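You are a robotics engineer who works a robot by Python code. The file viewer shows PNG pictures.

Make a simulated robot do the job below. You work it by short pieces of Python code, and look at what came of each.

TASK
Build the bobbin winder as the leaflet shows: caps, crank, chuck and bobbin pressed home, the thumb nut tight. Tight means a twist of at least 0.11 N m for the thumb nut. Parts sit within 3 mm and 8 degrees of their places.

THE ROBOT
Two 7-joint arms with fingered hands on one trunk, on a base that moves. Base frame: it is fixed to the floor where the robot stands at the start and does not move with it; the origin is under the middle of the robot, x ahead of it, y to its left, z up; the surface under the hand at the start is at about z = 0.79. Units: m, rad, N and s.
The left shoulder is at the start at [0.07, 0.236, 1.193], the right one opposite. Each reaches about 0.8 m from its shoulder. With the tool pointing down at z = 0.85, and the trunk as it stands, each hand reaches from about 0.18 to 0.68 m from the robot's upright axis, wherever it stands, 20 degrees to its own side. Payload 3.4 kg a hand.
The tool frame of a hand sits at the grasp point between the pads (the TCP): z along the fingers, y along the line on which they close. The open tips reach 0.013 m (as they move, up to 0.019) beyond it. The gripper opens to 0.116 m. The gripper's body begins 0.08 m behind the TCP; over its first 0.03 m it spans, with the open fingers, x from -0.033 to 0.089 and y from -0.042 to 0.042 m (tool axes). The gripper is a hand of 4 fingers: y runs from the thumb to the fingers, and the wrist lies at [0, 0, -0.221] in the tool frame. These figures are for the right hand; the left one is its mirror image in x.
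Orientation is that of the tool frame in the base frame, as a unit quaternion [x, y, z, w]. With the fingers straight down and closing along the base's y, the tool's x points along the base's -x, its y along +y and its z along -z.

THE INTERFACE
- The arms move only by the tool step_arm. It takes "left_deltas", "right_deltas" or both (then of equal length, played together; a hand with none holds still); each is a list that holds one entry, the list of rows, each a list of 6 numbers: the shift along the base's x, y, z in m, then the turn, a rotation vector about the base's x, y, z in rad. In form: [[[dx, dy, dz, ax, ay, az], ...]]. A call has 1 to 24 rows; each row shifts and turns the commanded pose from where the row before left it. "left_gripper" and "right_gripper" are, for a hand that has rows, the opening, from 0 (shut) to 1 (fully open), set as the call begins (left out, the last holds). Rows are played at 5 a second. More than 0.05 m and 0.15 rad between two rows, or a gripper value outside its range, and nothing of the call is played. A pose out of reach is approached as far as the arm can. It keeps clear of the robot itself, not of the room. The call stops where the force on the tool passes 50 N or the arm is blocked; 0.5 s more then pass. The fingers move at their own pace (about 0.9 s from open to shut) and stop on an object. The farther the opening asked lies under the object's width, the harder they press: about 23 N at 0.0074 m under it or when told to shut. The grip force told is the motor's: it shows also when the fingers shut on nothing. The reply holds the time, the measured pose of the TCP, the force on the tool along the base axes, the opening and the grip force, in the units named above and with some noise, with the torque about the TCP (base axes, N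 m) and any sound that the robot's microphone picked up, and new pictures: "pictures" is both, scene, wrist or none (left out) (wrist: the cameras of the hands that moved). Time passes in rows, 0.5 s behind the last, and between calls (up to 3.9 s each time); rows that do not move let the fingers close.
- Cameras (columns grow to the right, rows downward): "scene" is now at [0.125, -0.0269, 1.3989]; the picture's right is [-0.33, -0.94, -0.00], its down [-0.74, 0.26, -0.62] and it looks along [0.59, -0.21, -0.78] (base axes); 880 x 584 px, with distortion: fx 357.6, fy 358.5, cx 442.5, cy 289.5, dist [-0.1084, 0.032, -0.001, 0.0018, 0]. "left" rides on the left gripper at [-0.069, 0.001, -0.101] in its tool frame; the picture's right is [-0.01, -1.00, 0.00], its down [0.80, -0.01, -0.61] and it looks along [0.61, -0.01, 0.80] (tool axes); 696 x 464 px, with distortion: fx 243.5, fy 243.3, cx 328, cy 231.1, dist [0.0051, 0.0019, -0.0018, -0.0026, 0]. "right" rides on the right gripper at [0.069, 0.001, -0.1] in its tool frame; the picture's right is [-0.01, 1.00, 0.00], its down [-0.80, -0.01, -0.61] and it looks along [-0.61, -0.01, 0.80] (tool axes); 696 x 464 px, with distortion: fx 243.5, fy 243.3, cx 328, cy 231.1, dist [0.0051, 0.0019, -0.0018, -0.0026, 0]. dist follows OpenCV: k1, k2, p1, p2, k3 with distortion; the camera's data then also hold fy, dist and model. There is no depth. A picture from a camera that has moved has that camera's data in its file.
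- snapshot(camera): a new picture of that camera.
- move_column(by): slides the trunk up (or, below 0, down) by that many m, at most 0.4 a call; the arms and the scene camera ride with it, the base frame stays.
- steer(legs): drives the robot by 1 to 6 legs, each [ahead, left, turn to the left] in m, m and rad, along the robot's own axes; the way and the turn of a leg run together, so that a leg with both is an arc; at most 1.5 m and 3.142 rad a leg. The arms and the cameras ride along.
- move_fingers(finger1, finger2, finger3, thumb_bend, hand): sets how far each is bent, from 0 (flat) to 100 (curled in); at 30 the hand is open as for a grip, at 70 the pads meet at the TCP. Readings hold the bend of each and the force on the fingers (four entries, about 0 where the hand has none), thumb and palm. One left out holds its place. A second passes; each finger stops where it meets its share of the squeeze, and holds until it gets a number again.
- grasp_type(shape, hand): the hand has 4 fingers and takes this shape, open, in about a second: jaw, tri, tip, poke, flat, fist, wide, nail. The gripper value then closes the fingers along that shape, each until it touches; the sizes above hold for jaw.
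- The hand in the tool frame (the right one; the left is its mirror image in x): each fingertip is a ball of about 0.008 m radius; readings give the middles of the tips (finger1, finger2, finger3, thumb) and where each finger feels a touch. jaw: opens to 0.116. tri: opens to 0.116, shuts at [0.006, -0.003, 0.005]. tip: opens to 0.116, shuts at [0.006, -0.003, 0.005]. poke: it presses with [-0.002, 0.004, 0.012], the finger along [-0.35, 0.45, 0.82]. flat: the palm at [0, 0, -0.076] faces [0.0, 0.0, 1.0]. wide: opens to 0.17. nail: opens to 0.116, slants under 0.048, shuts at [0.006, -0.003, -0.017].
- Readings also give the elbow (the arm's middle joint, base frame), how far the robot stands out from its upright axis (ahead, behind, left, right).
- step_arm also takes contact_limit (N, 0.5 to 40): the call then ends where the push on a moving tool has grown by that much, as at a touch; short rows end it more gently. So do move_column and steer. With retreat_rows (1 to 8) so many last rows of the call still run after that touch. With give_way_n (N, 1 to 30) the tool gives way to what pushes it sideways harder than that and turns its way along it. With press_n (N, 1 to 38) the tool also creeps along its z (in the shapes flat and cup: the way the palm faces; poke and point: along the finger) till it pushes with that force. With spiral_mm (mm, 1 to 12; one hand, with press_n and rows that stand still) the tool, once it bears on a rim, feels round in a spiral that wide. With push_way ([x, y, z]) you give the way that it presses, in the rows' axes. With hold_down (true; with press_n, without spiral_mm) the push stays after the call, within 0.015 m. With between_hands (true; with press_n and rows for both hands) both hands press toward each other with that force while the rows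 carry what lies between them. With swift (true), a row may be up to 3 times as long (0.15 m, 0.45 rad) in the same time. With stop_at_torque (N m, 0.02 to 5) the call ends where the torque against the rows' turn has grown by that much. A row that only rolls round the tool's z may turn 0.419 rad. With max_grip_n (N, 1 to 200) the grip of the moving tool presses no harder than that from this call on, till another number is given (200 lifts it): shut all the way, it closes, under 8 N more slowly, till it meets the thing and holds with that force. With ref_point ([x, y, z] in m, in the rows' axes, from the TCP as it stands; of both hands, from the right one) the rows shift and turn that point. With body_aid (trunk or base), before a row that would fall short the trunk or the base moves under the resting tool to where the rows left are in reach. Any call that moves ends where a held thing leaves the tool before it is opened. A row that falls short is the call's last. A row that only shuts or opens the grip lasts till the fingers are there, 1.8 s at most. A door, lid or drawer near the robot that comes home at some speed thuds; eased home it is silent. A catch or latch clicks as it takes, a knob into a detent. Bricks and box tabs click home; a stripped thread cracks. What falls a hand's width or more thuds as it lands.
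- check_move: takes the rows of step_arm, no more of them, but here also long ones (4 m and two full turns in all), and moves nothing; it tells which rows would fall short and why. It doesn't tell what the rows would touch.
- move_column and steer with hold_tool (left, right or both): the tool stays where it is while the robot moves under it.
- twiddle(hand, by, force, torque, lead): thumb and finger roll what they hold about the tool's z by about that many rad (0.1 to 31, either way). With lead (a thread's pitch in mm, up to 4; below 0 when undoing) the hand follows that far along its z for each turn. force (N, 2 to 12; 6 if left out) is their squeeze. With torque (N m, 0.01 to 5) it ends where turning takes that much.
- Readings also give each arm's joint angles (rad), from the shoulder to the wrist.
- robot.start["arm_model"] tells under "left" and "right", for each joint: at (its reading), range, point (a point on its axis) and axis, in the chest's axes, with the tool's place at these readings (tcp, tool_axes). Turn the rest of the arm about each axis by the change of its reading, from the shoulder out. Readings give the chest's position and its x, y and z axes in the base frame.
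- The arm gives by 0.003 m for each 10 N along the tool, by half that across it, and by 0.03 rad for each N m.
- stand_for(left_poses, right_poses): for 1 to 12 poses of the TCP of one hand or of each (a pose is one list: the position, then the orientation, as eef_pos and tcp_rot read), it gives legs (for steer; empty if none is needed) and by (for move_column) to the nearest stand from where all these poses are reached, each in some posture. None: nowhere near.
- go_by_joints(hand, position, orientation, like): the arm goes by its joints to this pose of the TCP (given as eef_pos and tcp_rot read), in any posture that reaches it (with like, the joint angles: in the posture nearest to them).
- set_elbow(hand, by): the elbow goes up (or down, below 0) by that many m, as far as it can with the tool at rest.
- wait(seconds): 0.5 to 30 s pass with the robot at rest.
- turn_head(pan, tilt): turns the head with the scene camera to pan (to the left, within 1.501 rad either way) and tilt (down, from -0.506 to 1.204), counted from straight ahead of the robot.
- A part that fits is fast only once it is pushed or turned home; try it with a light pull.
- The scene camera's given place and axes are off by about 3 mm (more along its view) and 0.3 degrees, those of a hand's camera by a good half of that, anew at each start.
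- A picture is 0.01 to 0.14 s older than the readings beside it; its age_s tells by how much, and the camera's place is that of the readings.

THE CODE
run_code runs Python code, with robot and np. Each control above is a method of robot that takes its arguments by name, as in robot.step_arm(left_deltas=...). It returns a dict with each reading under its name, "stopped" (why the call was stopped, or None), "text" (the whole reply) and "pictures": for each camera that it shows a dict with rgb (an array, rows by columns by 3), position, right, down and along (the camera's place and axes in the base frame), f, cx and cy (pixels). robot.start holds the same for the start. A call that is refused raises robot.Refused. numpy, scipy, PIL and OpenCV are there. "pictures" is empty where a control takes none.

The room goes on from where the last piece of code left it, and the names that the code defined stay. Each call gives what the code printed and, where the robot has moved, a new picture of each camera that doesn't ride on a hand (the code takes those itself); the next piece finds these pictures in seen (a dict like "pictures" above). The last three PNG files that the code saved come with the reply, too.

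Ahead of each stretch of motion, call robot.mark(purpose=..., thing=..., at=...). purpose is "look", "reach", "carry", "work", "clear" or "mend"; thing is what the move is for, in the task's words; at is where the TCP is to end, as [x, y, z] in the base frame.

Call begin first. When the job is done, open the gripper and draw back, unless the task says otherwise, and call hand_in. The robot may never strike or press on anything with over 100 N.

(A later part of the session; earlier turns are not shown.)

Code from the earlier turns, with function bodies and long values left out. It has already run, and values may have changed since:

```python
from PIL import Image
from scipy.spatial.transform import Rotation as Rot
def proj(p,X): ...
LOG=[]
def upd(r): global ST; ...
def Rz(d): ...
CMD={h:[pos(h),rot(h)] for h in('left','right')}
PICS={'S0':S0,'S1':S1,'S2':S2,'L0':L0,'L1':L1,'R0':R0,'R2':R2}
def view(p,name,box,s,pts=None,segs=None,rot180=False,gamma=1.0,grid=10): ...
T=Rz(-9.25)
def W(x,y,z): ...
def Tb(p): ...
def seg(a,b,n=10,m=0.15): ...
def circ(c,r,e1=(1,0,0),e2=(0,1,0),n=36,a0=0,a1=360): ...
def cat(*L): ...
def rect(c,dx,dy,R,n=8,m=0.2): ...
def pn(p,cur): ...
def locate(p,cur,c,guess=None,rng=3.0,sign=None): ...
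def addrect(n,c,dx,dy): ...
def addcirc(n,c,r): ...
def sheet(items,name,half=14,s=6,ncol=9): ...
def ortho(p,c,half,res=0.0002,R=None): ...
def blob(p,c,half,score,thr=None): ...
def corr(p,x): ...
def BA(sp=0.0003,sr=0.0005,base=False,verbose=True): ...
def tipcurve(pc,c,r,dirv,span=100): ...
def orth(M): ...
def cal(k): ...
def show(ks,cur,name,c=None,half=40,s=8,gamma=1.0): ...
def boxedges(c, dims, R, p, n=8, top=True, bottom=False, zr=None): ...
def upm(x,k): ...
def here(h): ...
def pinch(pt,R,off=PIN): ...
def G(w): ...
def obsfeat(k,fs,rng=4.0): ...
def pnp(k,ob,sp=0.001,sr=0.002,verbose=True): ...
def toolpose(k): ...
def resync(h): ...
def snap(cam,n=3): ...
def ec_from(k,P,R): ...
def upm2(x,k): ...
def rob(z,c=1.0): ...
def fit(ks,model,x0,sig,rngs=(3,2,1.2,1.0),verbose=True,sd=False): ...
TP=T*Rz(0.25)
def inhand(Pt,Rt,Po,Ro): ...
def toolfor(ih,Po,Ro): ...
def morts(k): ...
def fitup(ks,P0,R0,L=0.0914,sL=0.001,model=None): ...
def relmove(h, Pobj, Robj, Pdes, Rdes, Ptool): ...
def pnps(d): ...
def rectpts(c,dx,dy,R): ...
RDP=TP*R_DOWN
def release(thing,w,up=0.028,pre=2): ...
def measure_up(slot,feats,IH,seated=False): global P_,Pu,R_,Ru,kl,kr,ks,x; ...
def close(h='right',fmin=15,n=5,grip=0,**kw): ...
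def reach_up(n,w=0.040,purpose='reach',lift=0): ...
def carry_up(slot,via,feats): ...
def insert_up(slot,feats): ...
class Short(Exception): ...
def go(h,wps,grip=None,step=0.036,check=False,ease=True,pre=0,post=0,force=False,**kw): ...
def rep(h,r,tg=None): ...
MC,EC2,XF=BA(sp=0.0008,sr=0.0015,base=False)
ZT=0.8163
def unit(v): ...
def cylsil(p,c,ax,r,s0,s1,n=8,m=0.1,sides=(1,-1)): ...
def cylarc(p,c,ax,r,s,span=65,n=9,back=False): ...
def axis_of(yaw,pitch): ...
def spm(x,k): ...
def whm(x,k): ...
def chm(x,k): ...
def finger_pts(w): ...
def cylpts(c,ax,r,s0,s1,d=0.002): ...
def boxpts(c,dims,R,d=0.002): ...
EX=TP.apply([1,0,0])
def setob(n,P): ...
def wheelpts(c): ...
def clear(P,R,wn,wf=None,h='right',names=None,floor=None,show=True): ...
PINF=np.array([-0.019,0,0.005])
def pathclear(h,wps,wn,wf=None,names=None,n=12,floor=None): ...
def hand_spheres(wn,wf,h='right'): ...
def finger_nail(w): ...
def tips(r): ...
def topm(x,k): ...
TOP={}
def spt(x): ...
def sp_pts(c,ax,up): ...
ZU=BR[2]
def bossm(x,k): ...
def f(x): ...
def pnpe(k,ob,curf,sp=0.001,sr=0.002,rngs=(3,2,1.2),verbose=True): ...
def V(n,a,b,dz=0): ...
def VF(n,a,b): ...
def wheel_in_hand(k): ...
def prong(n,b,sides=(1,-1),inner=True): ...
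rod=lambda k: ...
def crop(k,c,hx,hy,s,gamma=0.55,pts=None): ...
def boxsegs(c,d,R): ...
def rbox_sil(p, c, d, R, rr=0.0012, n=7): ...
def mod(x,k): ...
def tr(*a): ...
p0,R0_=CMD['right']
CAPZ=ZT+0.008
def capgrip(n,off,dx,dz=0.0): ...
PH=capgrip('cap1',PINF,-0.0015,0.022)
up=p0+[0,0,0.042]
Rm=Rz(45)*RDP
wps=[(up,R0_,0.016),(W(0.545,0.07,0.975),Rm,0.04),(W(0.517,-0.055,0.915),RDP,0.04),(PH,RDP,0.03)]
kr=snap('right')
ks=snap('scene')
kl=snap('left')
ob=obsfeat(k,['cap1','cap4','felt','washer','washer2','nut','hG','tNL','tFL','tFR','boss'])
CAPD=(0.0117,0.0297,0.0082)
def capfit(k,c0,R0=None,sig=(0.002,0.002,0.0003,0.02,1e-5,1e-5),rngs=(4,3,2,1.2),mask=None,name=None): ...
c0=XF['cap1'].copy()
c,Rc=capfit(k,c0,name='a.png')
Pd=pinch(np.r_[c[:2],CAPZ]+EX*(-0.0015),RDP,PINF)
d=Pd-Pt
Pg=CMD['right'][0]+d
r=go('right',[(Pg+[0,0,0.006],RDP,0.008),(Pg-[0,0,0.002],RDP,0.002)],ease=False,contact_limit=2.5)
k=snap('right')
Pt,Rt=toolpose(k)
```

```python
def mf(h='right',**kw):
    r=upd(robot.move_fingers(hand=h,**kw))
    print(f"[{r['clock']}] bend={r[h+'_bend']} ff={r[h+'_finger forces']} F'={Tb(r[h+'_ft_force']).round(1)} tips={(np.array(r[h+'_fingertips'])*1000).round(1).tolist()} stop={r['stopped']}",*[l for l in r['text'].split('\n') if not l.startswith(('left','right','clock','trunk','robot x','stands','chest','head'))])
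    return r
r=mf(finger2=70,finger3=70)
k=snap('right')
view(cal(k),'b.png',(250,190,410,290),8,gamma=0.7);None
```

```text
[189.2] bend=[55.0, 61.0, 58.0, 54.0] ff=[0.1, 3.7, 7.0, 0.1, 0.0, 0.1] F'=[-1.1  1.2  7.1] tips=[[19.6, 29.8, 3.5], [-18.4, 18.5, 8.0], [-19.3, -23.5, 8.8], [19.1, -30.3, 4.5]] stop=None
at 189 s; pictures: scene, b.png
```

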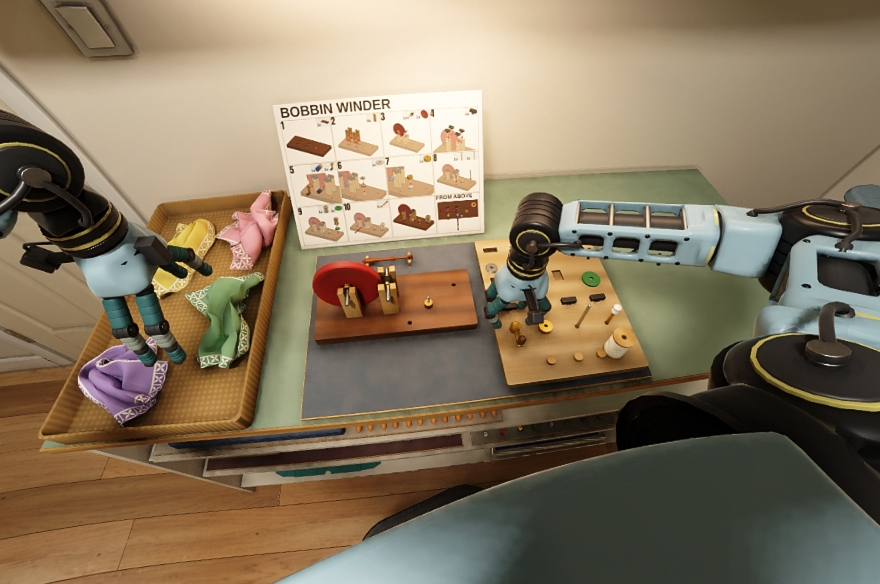

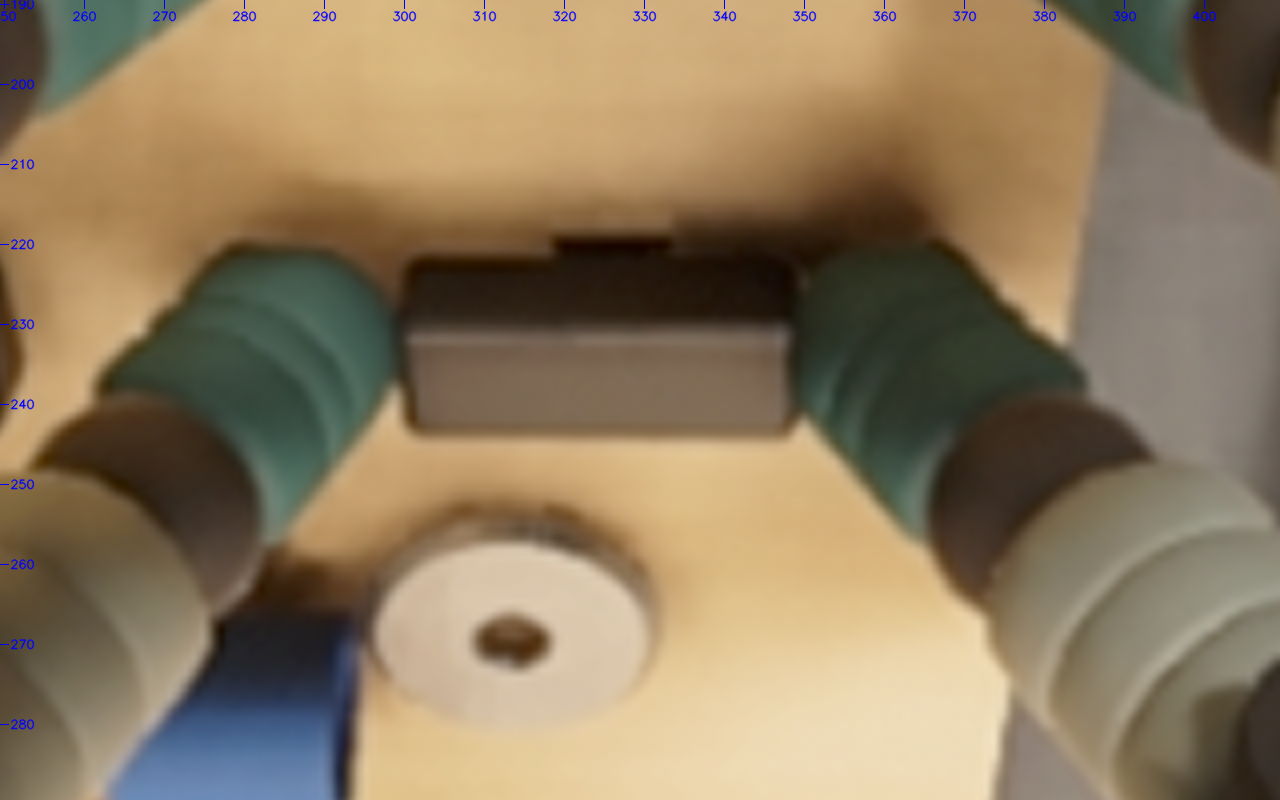

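```python
p0,R0_=CMD['right']
robot.mark(purpose='carry',thing='cap',at=(p0+[0,0,0.03]).tolist())
r=go('right',[(p0+[0,0,0.002],R0_,0.001)],ease=False,post=2)
print(r['right_bend'],(np.array(r['right_fingertips'])*1000).round(1).tolist(),r['right_gripper_force'])
print(r['text'])
```

```text
[190.9] r cmd=[ 0.5133 -0.074   0.832 ] read-cmd=[0.7 1.5 1.4] cam-cmd=[1.7 1.5 1.9] rot=[ 0.  -0.3  0.1] F'=[0.4 3.1 3.6] Tq'=[-0.06 -0.08  0.03] w=0.0447 ff=[0.0, 3.0, 4.0, 0.1, 0.1, 0.1] stop=None
[55.0, 62.0, 57.0, 54.0] [[19.6, 29.8, 3.5], [-19.3, 17.8, 7.2], [-19.0, -24.2, 10.0], [19.1, -30.3, 4.5]] 3.9
clock: 190.9
left_eef_pos: [0.5157, 0.3312, 1.0183]
left_tcp_rot: [-0.649, 0.761, -0.002, -0.001]
left_ft_force: [0.3, -0.7, 0.6]
left_mean force: [0.17, 0.09, 0.16]
left_torque: [0.03, 0.01, 0.0]
left_gripper_width: 0.1159
left_gripper_force: 0.1
left_shape: jaw
left_bend: [30.0, 30.0, 30.0, 30.0]
left_finger forces: [0.1, 0.0, 0.0, 0.0, 0.1, 0.0]
left_fingertips: [[-0.0183, 0.0659, 0.0048], [0.0187, 0.0664, 0.0053], [0.0191, -0.0664, 0.0044], [-0.0198, -0.0661, 0.0052]]
left_joint angles: [1.531, 0.827, -1.372, 1.794, -1.56, 1.737, 0.668]
left_elbow: [0.2894, 0.5308, 1.19]
right_eef_pos: [0.4957, -0.1541, 0.8334]
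right_tcp_rot: [0.079, 0.997, 0.001, 0.0]
right_ft_force: [0.9, 3.0, 3.6]
right_mean force: [0.71, 3.56, 3.12]
right_torque: [-0.07, -0.07, 0.03]
right_gripper_width: 0.0447
right_gripper_force: 3.9
right_shape: fingers
right_bend: [55.0, 62.0, 57.0, 54.0]
right_finger forces: [0.0, 3.0, 4.0, 0.1, 0.1, 0.1]
right_fingertips: [[0.0196, 0.0298, 0.0035], [-0.0193, 0.0178, 0.0072], [-0.019, -0.0242, 0.01], [0.0191, -0.0303, 0.0045]]
right_touch: [-, [-0.0191, 0.0126, 0.0085], [-0.0177, -0.0261, 0.0159], -]
right_joint angles: [0.976, 1.264, -1.367, 2.07, -1.906, 1.333, 2.697]
right_elbow: [0.3046, -0.38, 1.1328]
right joints allow a turn about the tool's z of: [0.349, -5.585]
trunk travel left (down, up): [-0.698, 0.242]
robot x, y, heading: [0.0743, 0.0787, 0.135]
stands out: [0.553, 0.263, 0.488, 0.555]
chest position: [0.0769, 0.0804, 1.1906]
chest axes: [[0.9903, 0.1391, -0.0023], [-0.1391, 0.9903, -0.0005], [0.0022, 0.0009, 1.0]]
head pan, tilt: [-0.421, 0.949]
at 191 s; pictures: scene
```

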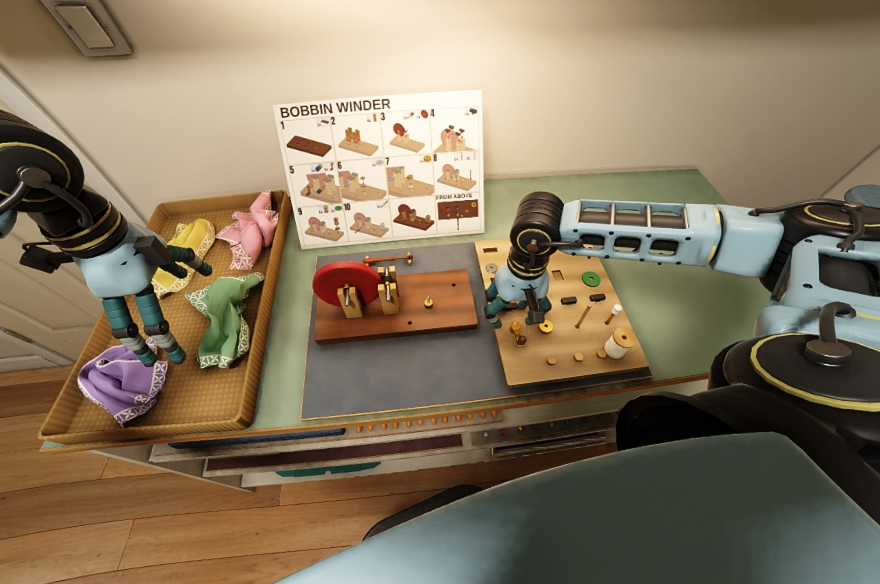

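```python
p0,R0_=CMD['right']
Pg=np.r_[p0[:2],0.8283]+EX*(-0.0005)
robot.mark(purpose='mend',thing='cap',at=Pg.tolist())
r=go('right',[(Pg+[0,0,0.001],RDP,0.002),(Pg-[0,0,0.001],RDP,0.001)],grip=G(0.036),pre=1,ease=False,contact_limit=2.5)
print(r['right_shape'],tips(r))
k=snap('right');pnp(k,obsfeat(k,['cap1','felt','washer','washer2','nut','tNL','boss']))
Pt,Rt=toolpose(k);print('tool',Tb(Pt),'want',Tb(Pd))
view(cal(k),'b.png',(230,130,430,290),6,gamma=0.7);None
```

```text
[192.5] r cmd=[ 0.5128 -0.074   0.8273] read-cmd=[ 1.7 -0.5  5.6] cam-cmd=[2.2 0.9 5.9] rot=[-0.1 -0.1 -0.2] F'=[0.2 1.2 2.6] Tq'=[-0.06 -0.02  0.02] w=0.0278 ff=[0.1, 0.1, 2.4, 0.1, 0.1, 0.1] stop=stopped in row 4 (right hand): the force on the tool changed by as muc
tip near 26.3 (z 4.2) far 25.1 (z 7.7)
R105 pnp shift T-frame mm [-0.26 -0.31  0.05] deg [-0.02  0.03 -0.  ] {'cap1': [-11.7, 2.5], 'felt': [-0.2, -0.3], 'washer': [-0.0, -0.5], 'washer2': [0.9, -0.3], 'nut': [0.1, 0.1], 'tNL': [0.1, 0.8], 'boss': [0.0, -0.1]}
tool [ 0.5147 -0.0737  0.8331] want [ 0.5145 -0.074   0.8293]
at 195 s; pictures: scene, b.png
```

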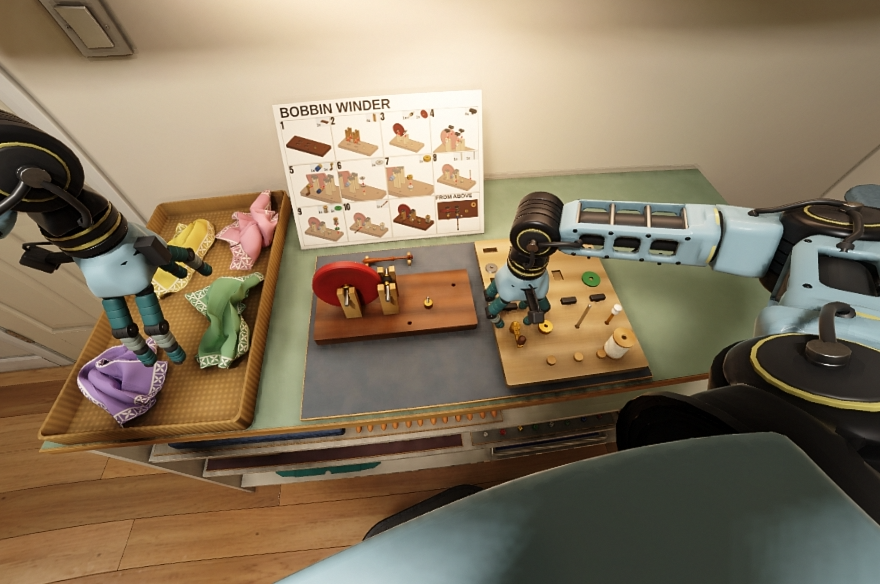

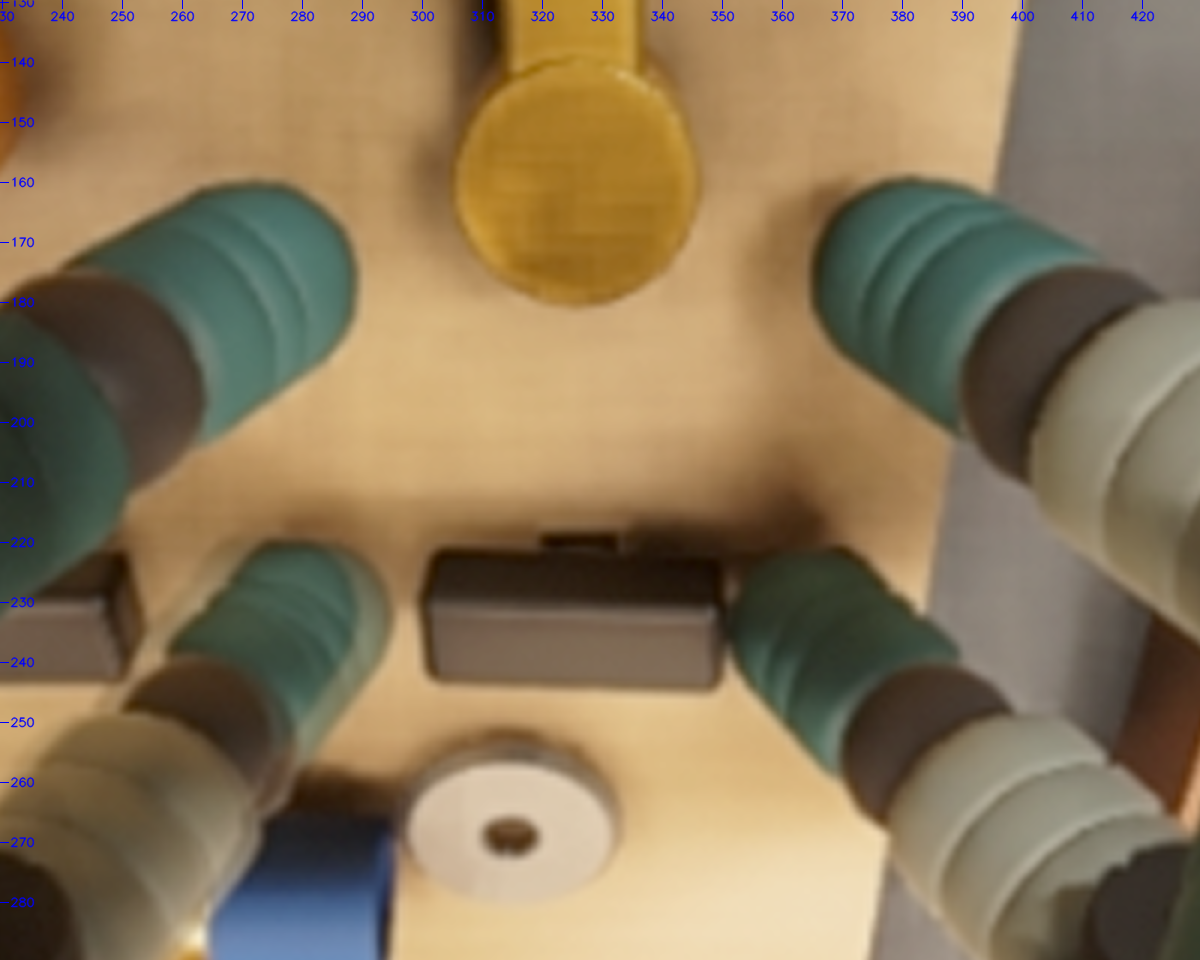

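```python
p0,R0_=CMD['right'];print(Tb(p0))
Pg=p0+(Pd-Pt)*[1,1,0]+[0,0,0.8280-Pt[2]]
r=go('right',[(Pg,RDP,0.0015)],ease=False,contact_limit=3.0)
print(r['right_shape'],tips(r))
k=snap('right');pnp(k,obsfeat(k,['felt','washer','washer2','nut','tNL','boss']))
Pt,Rt=toolpose(k);print('tool',Tb(Pt),'want',Tb(Pd))
if Pt[2]<0.8298:
    r=go('right',[],grip=G(0.022),pre=6)
    print(tips(r),r['right_touch'],r['right_gripper_force'])
k=snap('right');view(cal(k),'b.png',(230,130,430,290),6,gamma=0.7);None
```

```text
[ 0.5148 -0.0739  0.8331]
[199.0] r cmd=[ 0.5146 -0.0742  0.828 ] read-cmd=[-0.5 -0.3  4.9] cam-cmd=[-0.7  0.1  6.4] rot=[-0.1 -0.3 -0. ] F'=[0.4 0.4 1.3] Tq'=[-0.04 -0.02  0.06] w=0.0266 ff=[0.0, 0.5, 1.1, 0.0, 0.0, 0.0] stop=stopped in row 4 (right hand): the force on the tool changed by as muc
tip near 26.3 (z 4.2) far 24.6 (z 8.7)
R106 pnp shift T-frame mm [ 0.34  0.37 -0.64] deg [-0.01 -0.05 -0.12] {'felt': [-0.1, -0.3], 'washer': [0.1, -0.7], 'washer2': [1.5, 0.7], 'nut': [-0.1, -0.0], 'tNL': [0.3, 0.5], 'boss': [-0.4, 0.0]}
tool [ 0.5143 -0.0738  0.8333] want [ 0.5145 -0.074   0.8293]
at 204 s; pictures: scene, b.png
```

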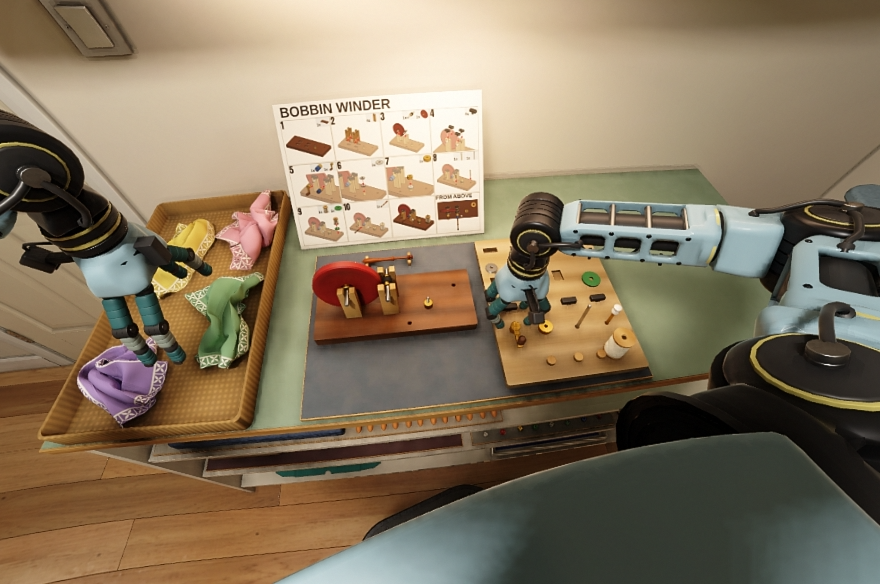

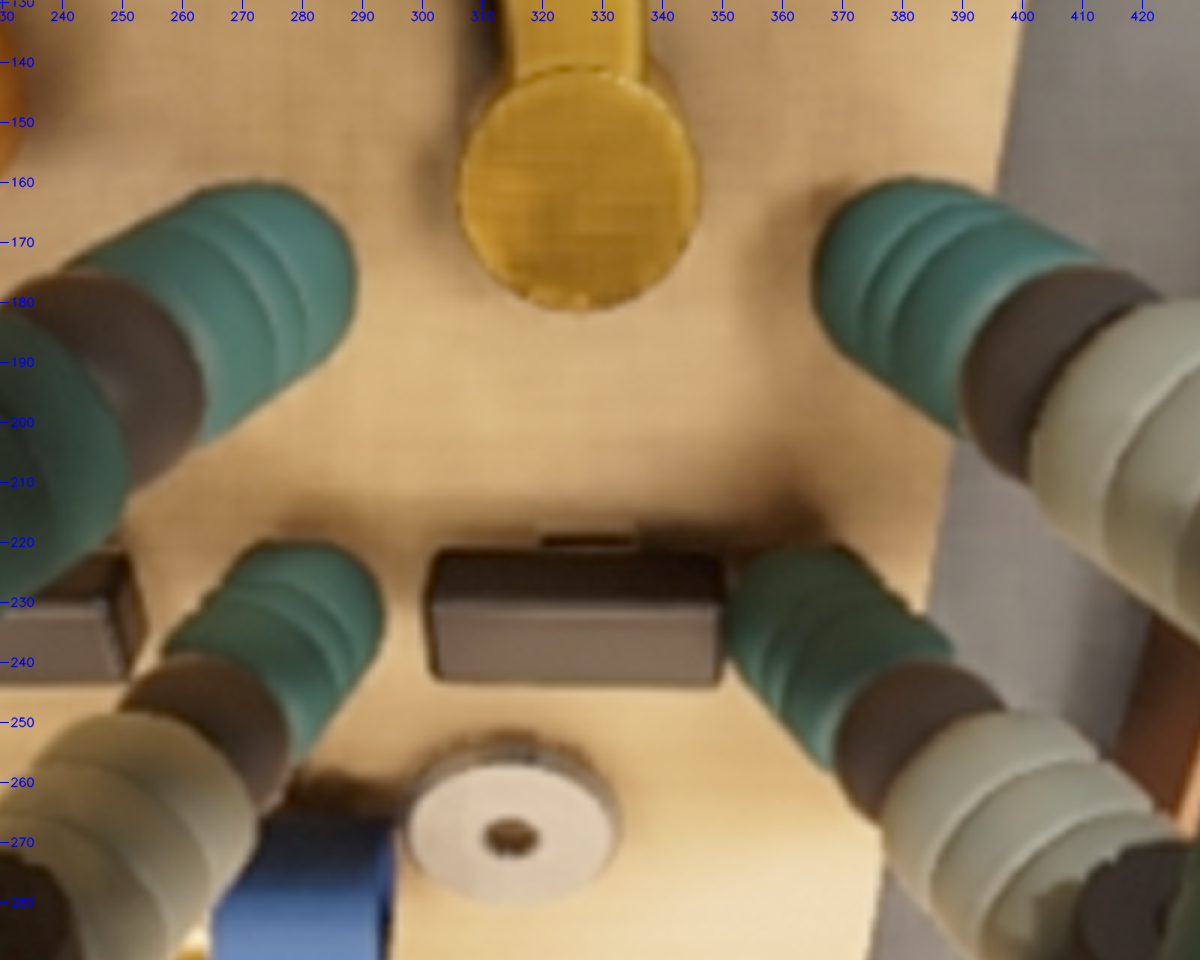

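```python
def fst(r,h='right'):
    print(f"[{r['clock']}] {r[h+'_shape']} w={r[h+'_gripper_width']} gf={r[h+'_gripper_force']} bend={r[h+'_bend']} ff={r[h+'_finger forces']} F'={Tb(r[h+'_ft_force']).round(1)} tips={(np.array(r[h+'_fingertips'])*1000).round(1).tolist()} touch={r.get(h+'_touch')}")
for l in LOG[-5:]: fst(l)
r=upd(robot.wait(seconds=0.5));fst(r)
```

```text
[187.9] tip w=0.0446 gf=0.0 bend=[55.0, 55.0, 55.0, 54.0] ff=[0.1, 0.1, 0.1, 0.0, 0.1, 0.1] F'=[-0.1  0.1  0.5] tips=[[19.6, 29.8, 3.5], [-20.0, 30.3, 4.0], [-19.3, -29.8, 4.0], [19.1, -30.3, 4.5]] touch=None
[189.2] fingers w=0.0447 gf=5.4 bend=[55.0, 61.0, 58.0, 54.0] ff=[0.1, 3.7, 7.0, 0.1, 0.0, 0.1] F'=[-1.1  1.2  7.1] tips=[[19.6, 29.8, 3.5], [-18.4, 18.5, 8.0], [-19.3, -23.5, 8.8], [19.1, -30.3, 4.5]] touch=[None, [-0.0177, 0.0139, 0.0082], [-0.0187, -0.0269, 0.0168], None]
[190.9] fingers w=0.0447 gf=3.9 bend=[55.0, 62.0, 57.0, 54.0] ff=[0.0, 3.0, 4.0, 0.1, 0.1, 0.1] F'=[0.4 3.1 3.6] tips=[[19.6, 29.8, 3.5], [-19.3, 17.8, 7.2], [-19.0, -24.2, 10.0], [19.1, -30.3, 4.5]] touch=[None, [-0.0191, 0.0126, 0.0085], [-0.0177, -0.0261, 0.0159], None]
[192.5] tip w=0.0278 gf=0.1 bend=[58.0, 60.0, 55.0, 57.0] ff=[0.1, 0.1, 2.4, 0.1, 0.1, 0.1] F'=[0.2 1.2 2.6] tips=[[19.1, 26.4, 4.5], [-18.7, 21.0, 6.3], [-18.1, -29.1, 9.1], [19.0, -26.1, 3.9]] touch=[None, None, [-0.018, -0.0322, 0.0177], None]
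[199.0] tip w=0.0266 gf=0.0 bend=[58.0, 60.0, 55.0, 57.0] ff=[0.0, 0.5, 1.1, 0.0, 0.0, 0.0] F'=[0.4 0.4 1.3] tips=[[19.1, 26.4, 4.5], [-18.6, 20.8, 8.5], [-19.2, -28.4, 8.9], [19.0, -26.1, 3.9]] touch=[None, [-0.0192, 0.014, 0.008], [-0.0172, -0.0318, 0.018], None]
[206.2] tip w=0.0275 gf=0.1 bend=[58.0, 61.0, 56.0, 57.0] ff=[0.0, 1.0, 0.1, 0.0, 0.1, 0.0] F'=[0.3 1.3 1.8] tips=[[19.1, 26.4, 4.5], [-19.2, 21.5, 7.3], [-19.1, -27.0, 9.1], [19.0, -26.1, 3.9]] touch=[None, [-0.019, 0.0143, 0.007], None, None]
at 207 s; pictures: scene
```

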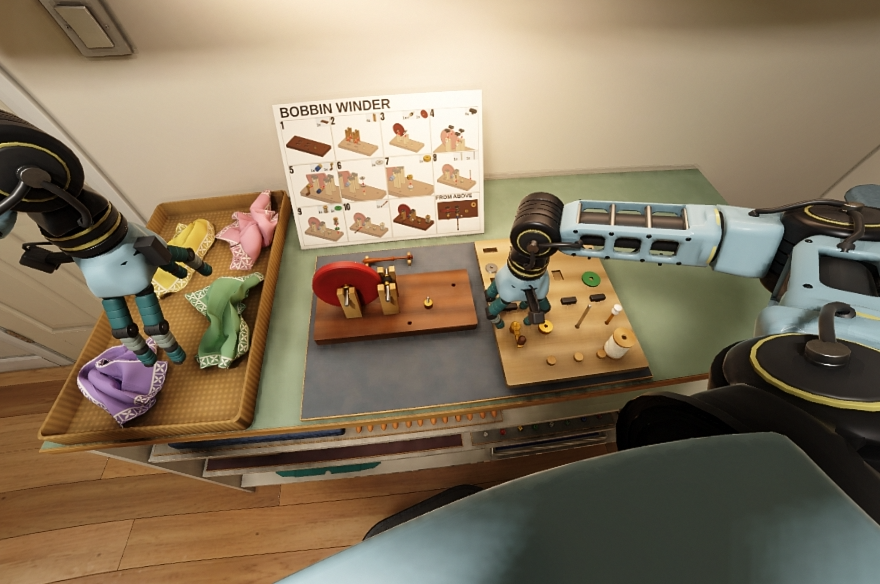

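```python
r=go('right',[],grip=G(0.046),pre=2);fst(r)
t=np.array(r['right_fingertips'])
if t[1:3,2].max()<0.006:
    p0,R0_=CMD['right']
    Pg=p0+(Pd-Pt)*[1,1,0]+[0,0,0.8280-Pt[2]]
    r=go('right',[(Pg,RDP,0.0015)],ease=False,contact_limit=3.0);fst(r)
    k=snap('right',1);pnp(k,obsfeat(k,['felt','washer','washer2','nut','tNL','boss']))
    Pt,Rt=toolpose(k);print('tool',Tb(Pt),'want',Tb(Pd))
    if Pt[2]<0.8300:
        r=go('right',[],grip=G(0.022),pre=6);fst(r)
k=snap('right',1);view(cal(k),'b.png',(230,130,430,290),6,gamma=0.7);None
```

```text
[209.5] r cmd=[ 0.514  -0.0743  0.8333] read-cmd=[-1.4 -0.5 -1.5] cam-cmd=[ 0.7 -0.5 -0.3] rot=[ 0.1 -0.  -0.1] F'=[ 0.   0.4 -0.2] Tq'=[ 0.    0.   -0.01] w=0.0461 ff=[0.0, 0.0, 0.0, 0.1, 0.0, 0.0] stop=None
[209.5] tip w=0.0461 gf=0.1 bend=[55.0, 54.0, 53.0, 54.0] ff=[0.0, 0.0, 0.0, 0.1, 0.0, 0.0] F'=[ 0.   0.4 -0.2] tips=[[19.2, 29.8, 3.9], [-18.7, 31.9, 5.7], [-18.7, -32.0, 5.1], [18.3, -29.7, 3.8]] touch=None
[211.2] r cmd=[ 0.5142 -0.0745  0.828 ] read-cmd=[-2.3  0.4  2.3] cam-cmd=[0.3 0.2 3. ] rot=[0.2 0.2 0.3] F'=[0.3 0.7 1.9] Tq'=[-0.03 -0.04  0.01] w=0.0457 ff=[0.0, 0.0, 0.8, 0.1, 1.1, 0.0] stop=stopped in row 4 (right hand): the force on the tool changed by as muc
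[211.2] tip w=0.0457 gf=0.1 bend=[54.0, 54.0, 54.0, 55.0] ff=[0.0, 0.0, 0.8, 0.1, 1.1, 0.0] F'=[0.3 0.7 1.9] tips=[[19.7, 31.1, 4.5], [-18.7, 30.8, 3.4], [-19.4, -31.3, 5.0], [19.1, -30.8, 5.7]] touch=[None, None, [-0.0211, -0.0344, 0.0137], [0.0173, -0.034, 0.0138]]
R108 pnp shift T-frame mm [-0.68 -0.02 -1.5 ] deg [ 0.03  0.01 -0.01] {'felt': [-0.0, -0.5], 'washer': [-0.0, -0.6], 'washer2': [1.5, 0.9], 'nut': [-0.1, 0.1], 'tNL': [0.1, 0.4], 'boss': [-0.2, -0.1]}
tool [ 0.5138 -0.0742  0.8295] want [ 0.5145 -0.074   0.8293]
[213.1] r cmd=[ 0.5132 -0.0742  0.8307] read-cmd=[-1.5 -0.1 -0.8] cam-cmd=[-0.2  0.  -2.3] rot=[ 0.  -0.2 -0.1] F'=[1.3 2.1 0.1] Tq'=[ 0.02 -0.05 -0.06] w=0.0234 ff=[4.3, 8.8, 8.8, 0.1, 1.9, 0.1] stop=stopped in row 6 (right hand): the held thing left the tool; the comma
[213.1] tip w=0.0234 gf=10.2 bend=[67.0, 61.0, 62.0, 64.0] ff=[4.3, 8.8, 8.8, 0.1, 1.9, 0.1] F'=[1.3 2.1 0.1] tips=[[19.1, 13.7, 1.2], [-19.5, 20.9, 4.5], [-19.7, -20.5, 4.5], [17.8, -12.8, 1.8]] touch=[[0.0213, 0.0077, 0.0008], [-0.0193, 0.0165, 0.0047], [-0.0184, -0.014, 0.004], [0.0227, -0.0074, 0.0011]]
at 213 s; pictures: scene, b.png
```

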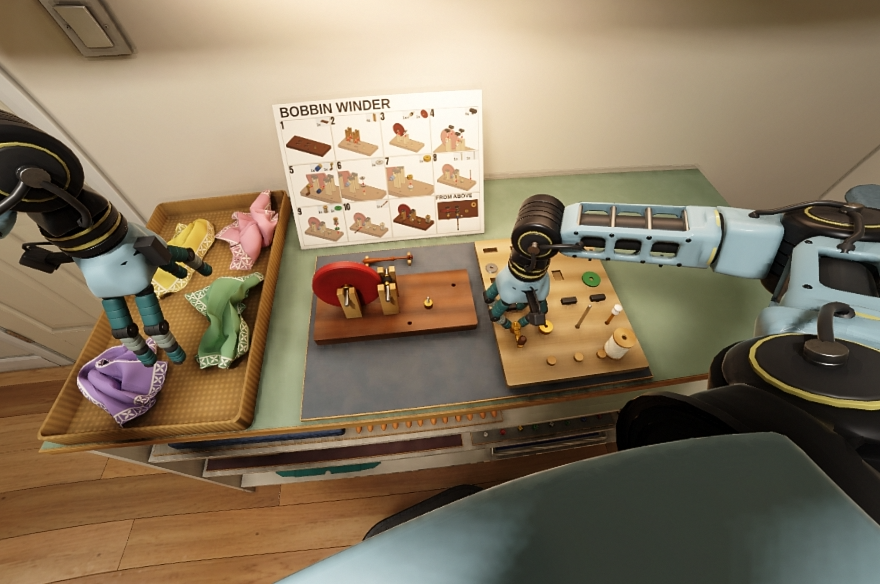

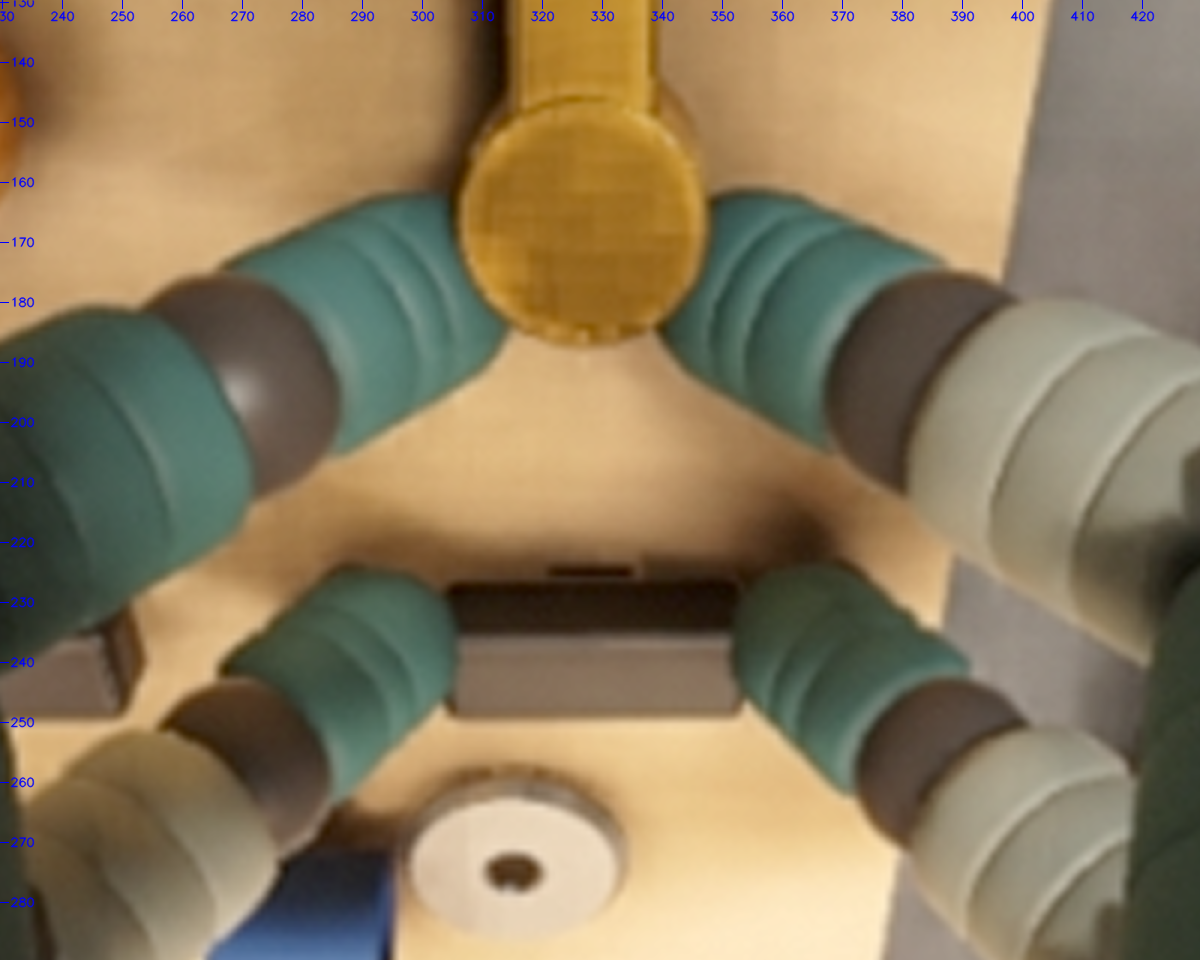

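```python
robot.mark(purpose='mend',thing='cap',at=CMD['right'][0].tolist())
r=upd(robot.move_fingers(hand='right',finger1=62,thumb_bend=61));fst(r)
k=snap('right',1);view(cal(k),'b.png',(230,130,430,290),6,gamma=0.7);None
```

```text
[214.1] fingers w=0.0225 gf=9.0 bend=[62.0, 61.0, 62.0, 61.0] ff=[0.0, 8.7, 8.6, 0.0, 0.1, 0.0] F'=[ 0.2 -0.3  0.3] tips=[[19.2, 20.5, 1.9], [-19.5, 20.9, 4.5], [-19.7, -20.5, 4.5], [17.7, -17.5, 2.4]] touch=[None, [-0.0189, 0.0157, 0.0046], [-0.0189, -0.0133, 0.0036], None]
at 214 s; pictures: scene, b.png
```

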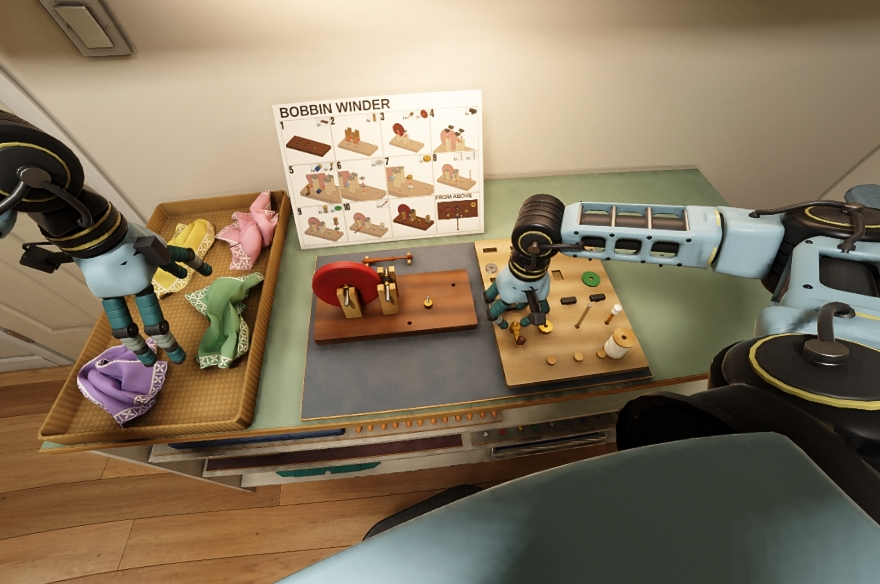

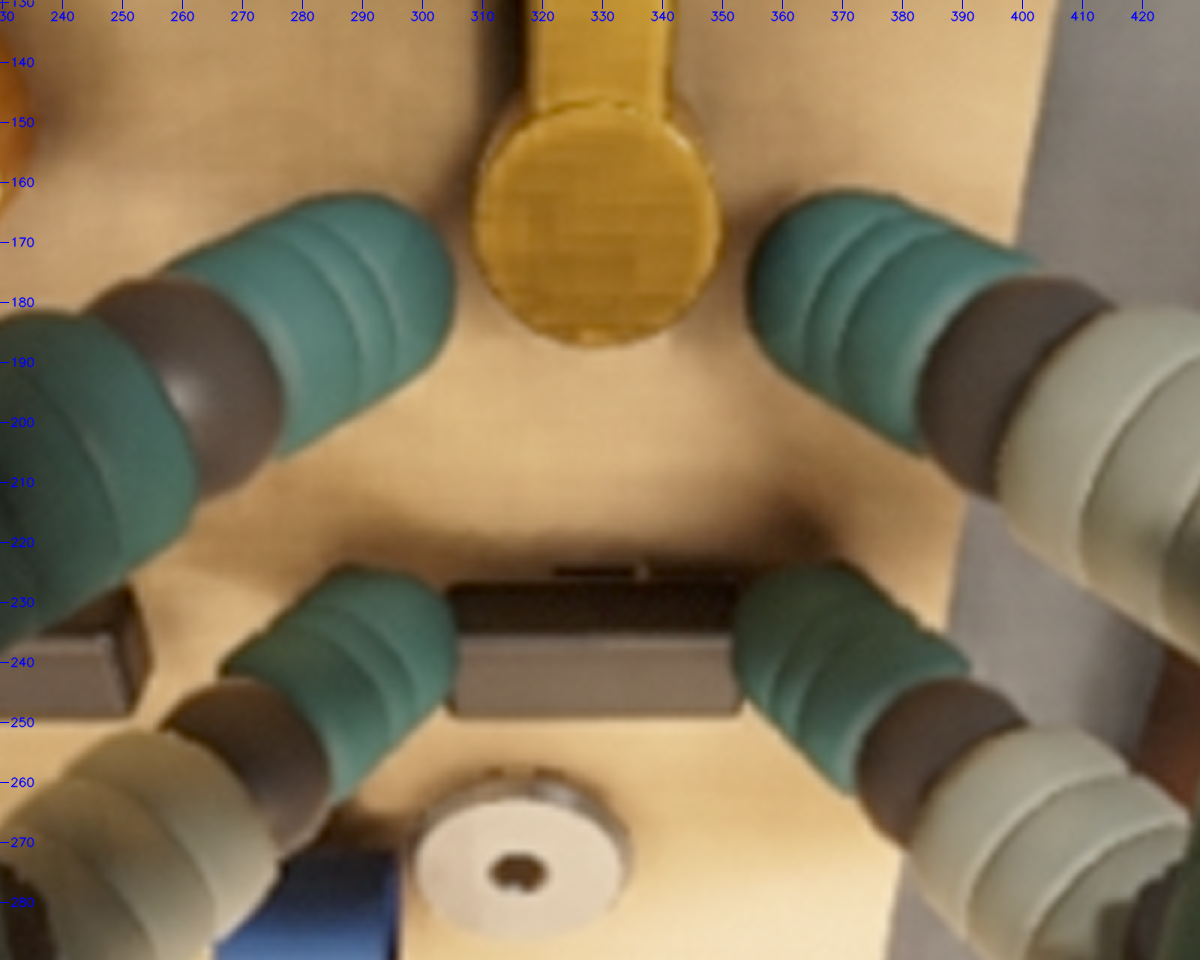

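```python
p0,R0_=CMD['right']
def caphover(m,off,dx,h): 
    c=W(*TOP[m][:3]);c[2]=ZU+0.008+h;return pinch(c+EX*dx,RDP,off)
PH=caphover('mNR',PINF,-0.002,0.014)
robot.mark(purpose='carry',thing='cap',at=PH.tolist())
r=go('right',[(p0+[0,0,0.014],RDP,0.005)],ease=False);fst(r)
k=snap('right',1);view(cal(k),'a.png',(260,190,400,290),8,gamma=0.7)
ff=r['right_finger forces']
if ff[1]>5 and ff[2]>5:
    wps=[(W(0.514,-0.06,0.885),RDP,0.03),(W(0.520,0.05,0.945),RDP,0.04),(PH+W(-0.005,-0.012,0.012),RDP,0.035),(PH,RDP,0.01)]
    print(pathclear('right',wps,0.024,0.027,names=['wheel','mNR','mFR','spin','stud','crank']))
    r=go('right',wps,post=1);fst(r)
    kr=snap('right');kl=snap('left');ks=snap('scene');print(kr,kl,ks)
    Image.fromarray(PICS[kr]['rgb']).resize((1392,928),Image.LANCZOS).save('b.png')
    Image.fromarray(np.hstack([view(cal(kl),None,(350,260,440,350),9),view(cal(ks),None,(340,235,430,325),9)])).save('c.png')
```

```text
[215.1] r cmd=[ 0.5124 -0.0742  0.8431] read-cmd=[ 0.1 -0.9  0.2] cam-cmd=[ 0.3  0.5 -1.4] rot=[0.3 0.1 0.2] F'=[ 0.6  1.4 -0.1] Tq'=[-0.    0.01 -0.02] w=0.0223 ff=[0.1, 8.7, 8.7, 0.0, 0.0, 0.0] stop=None
[215.1] fingers w=0.0223 gf=9.1 bend=[62.0, 61.0, 62.0, 61.0] ff=[0.1, 8.7, 8.7, 0.0, 0.0, 0.0] F'=[ 0.6  1.4 -0.1] tips=[[19.2, 20.5, 1.9], [-19.5, 20.9, 4.5], [-19.7, -20.5, 4.5], [17.7, -17.5, 2.4]] touch=[None, [-0.0191, 0.0161, 0.0049], [-0.0193, -0.0134, 0.0037], None]
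{'crank': 6.2, 'wheel': 6.0, 'mNR': 14.6}
[218.0] r cmd=[0.5297 0.1473 0.9264] read-cmd=[ 0.6 -1.3 -1.5] cam-cmd=[ 2.1 -2.4 -1.2] rot=[-0.3 -0.   0.1] F'=[-0.   0.2 -0.3] Tq'=[-0.02  0.02  0.01] w=0.0222 ff=[0.0, 8.7, 8.8, 0.0, 0.0, 0.0] stop=None
[218.0] fingers w=0.0222 gf=9.0 bend=[62.0, 61.0, 62.0, 61.0] ff=[0.0, 8.7, 8.8, 0.0, 0.0, 0.0] F'=[-0.   0.2 -0.3] tips=[[19.2, 20.5, 1.9], [-19.5, 20.9, 4.5], [-19.7, -20.5, 4.5], [17.7, -17.5, 2.4]] touch=[None, [-0.0183, 0.0161, 0.0041], [-0.0189, -0.0136, 0.003], None]
R112 L113 S114
at 218 s; pictures: scene, a.png, b.png, c.png
```

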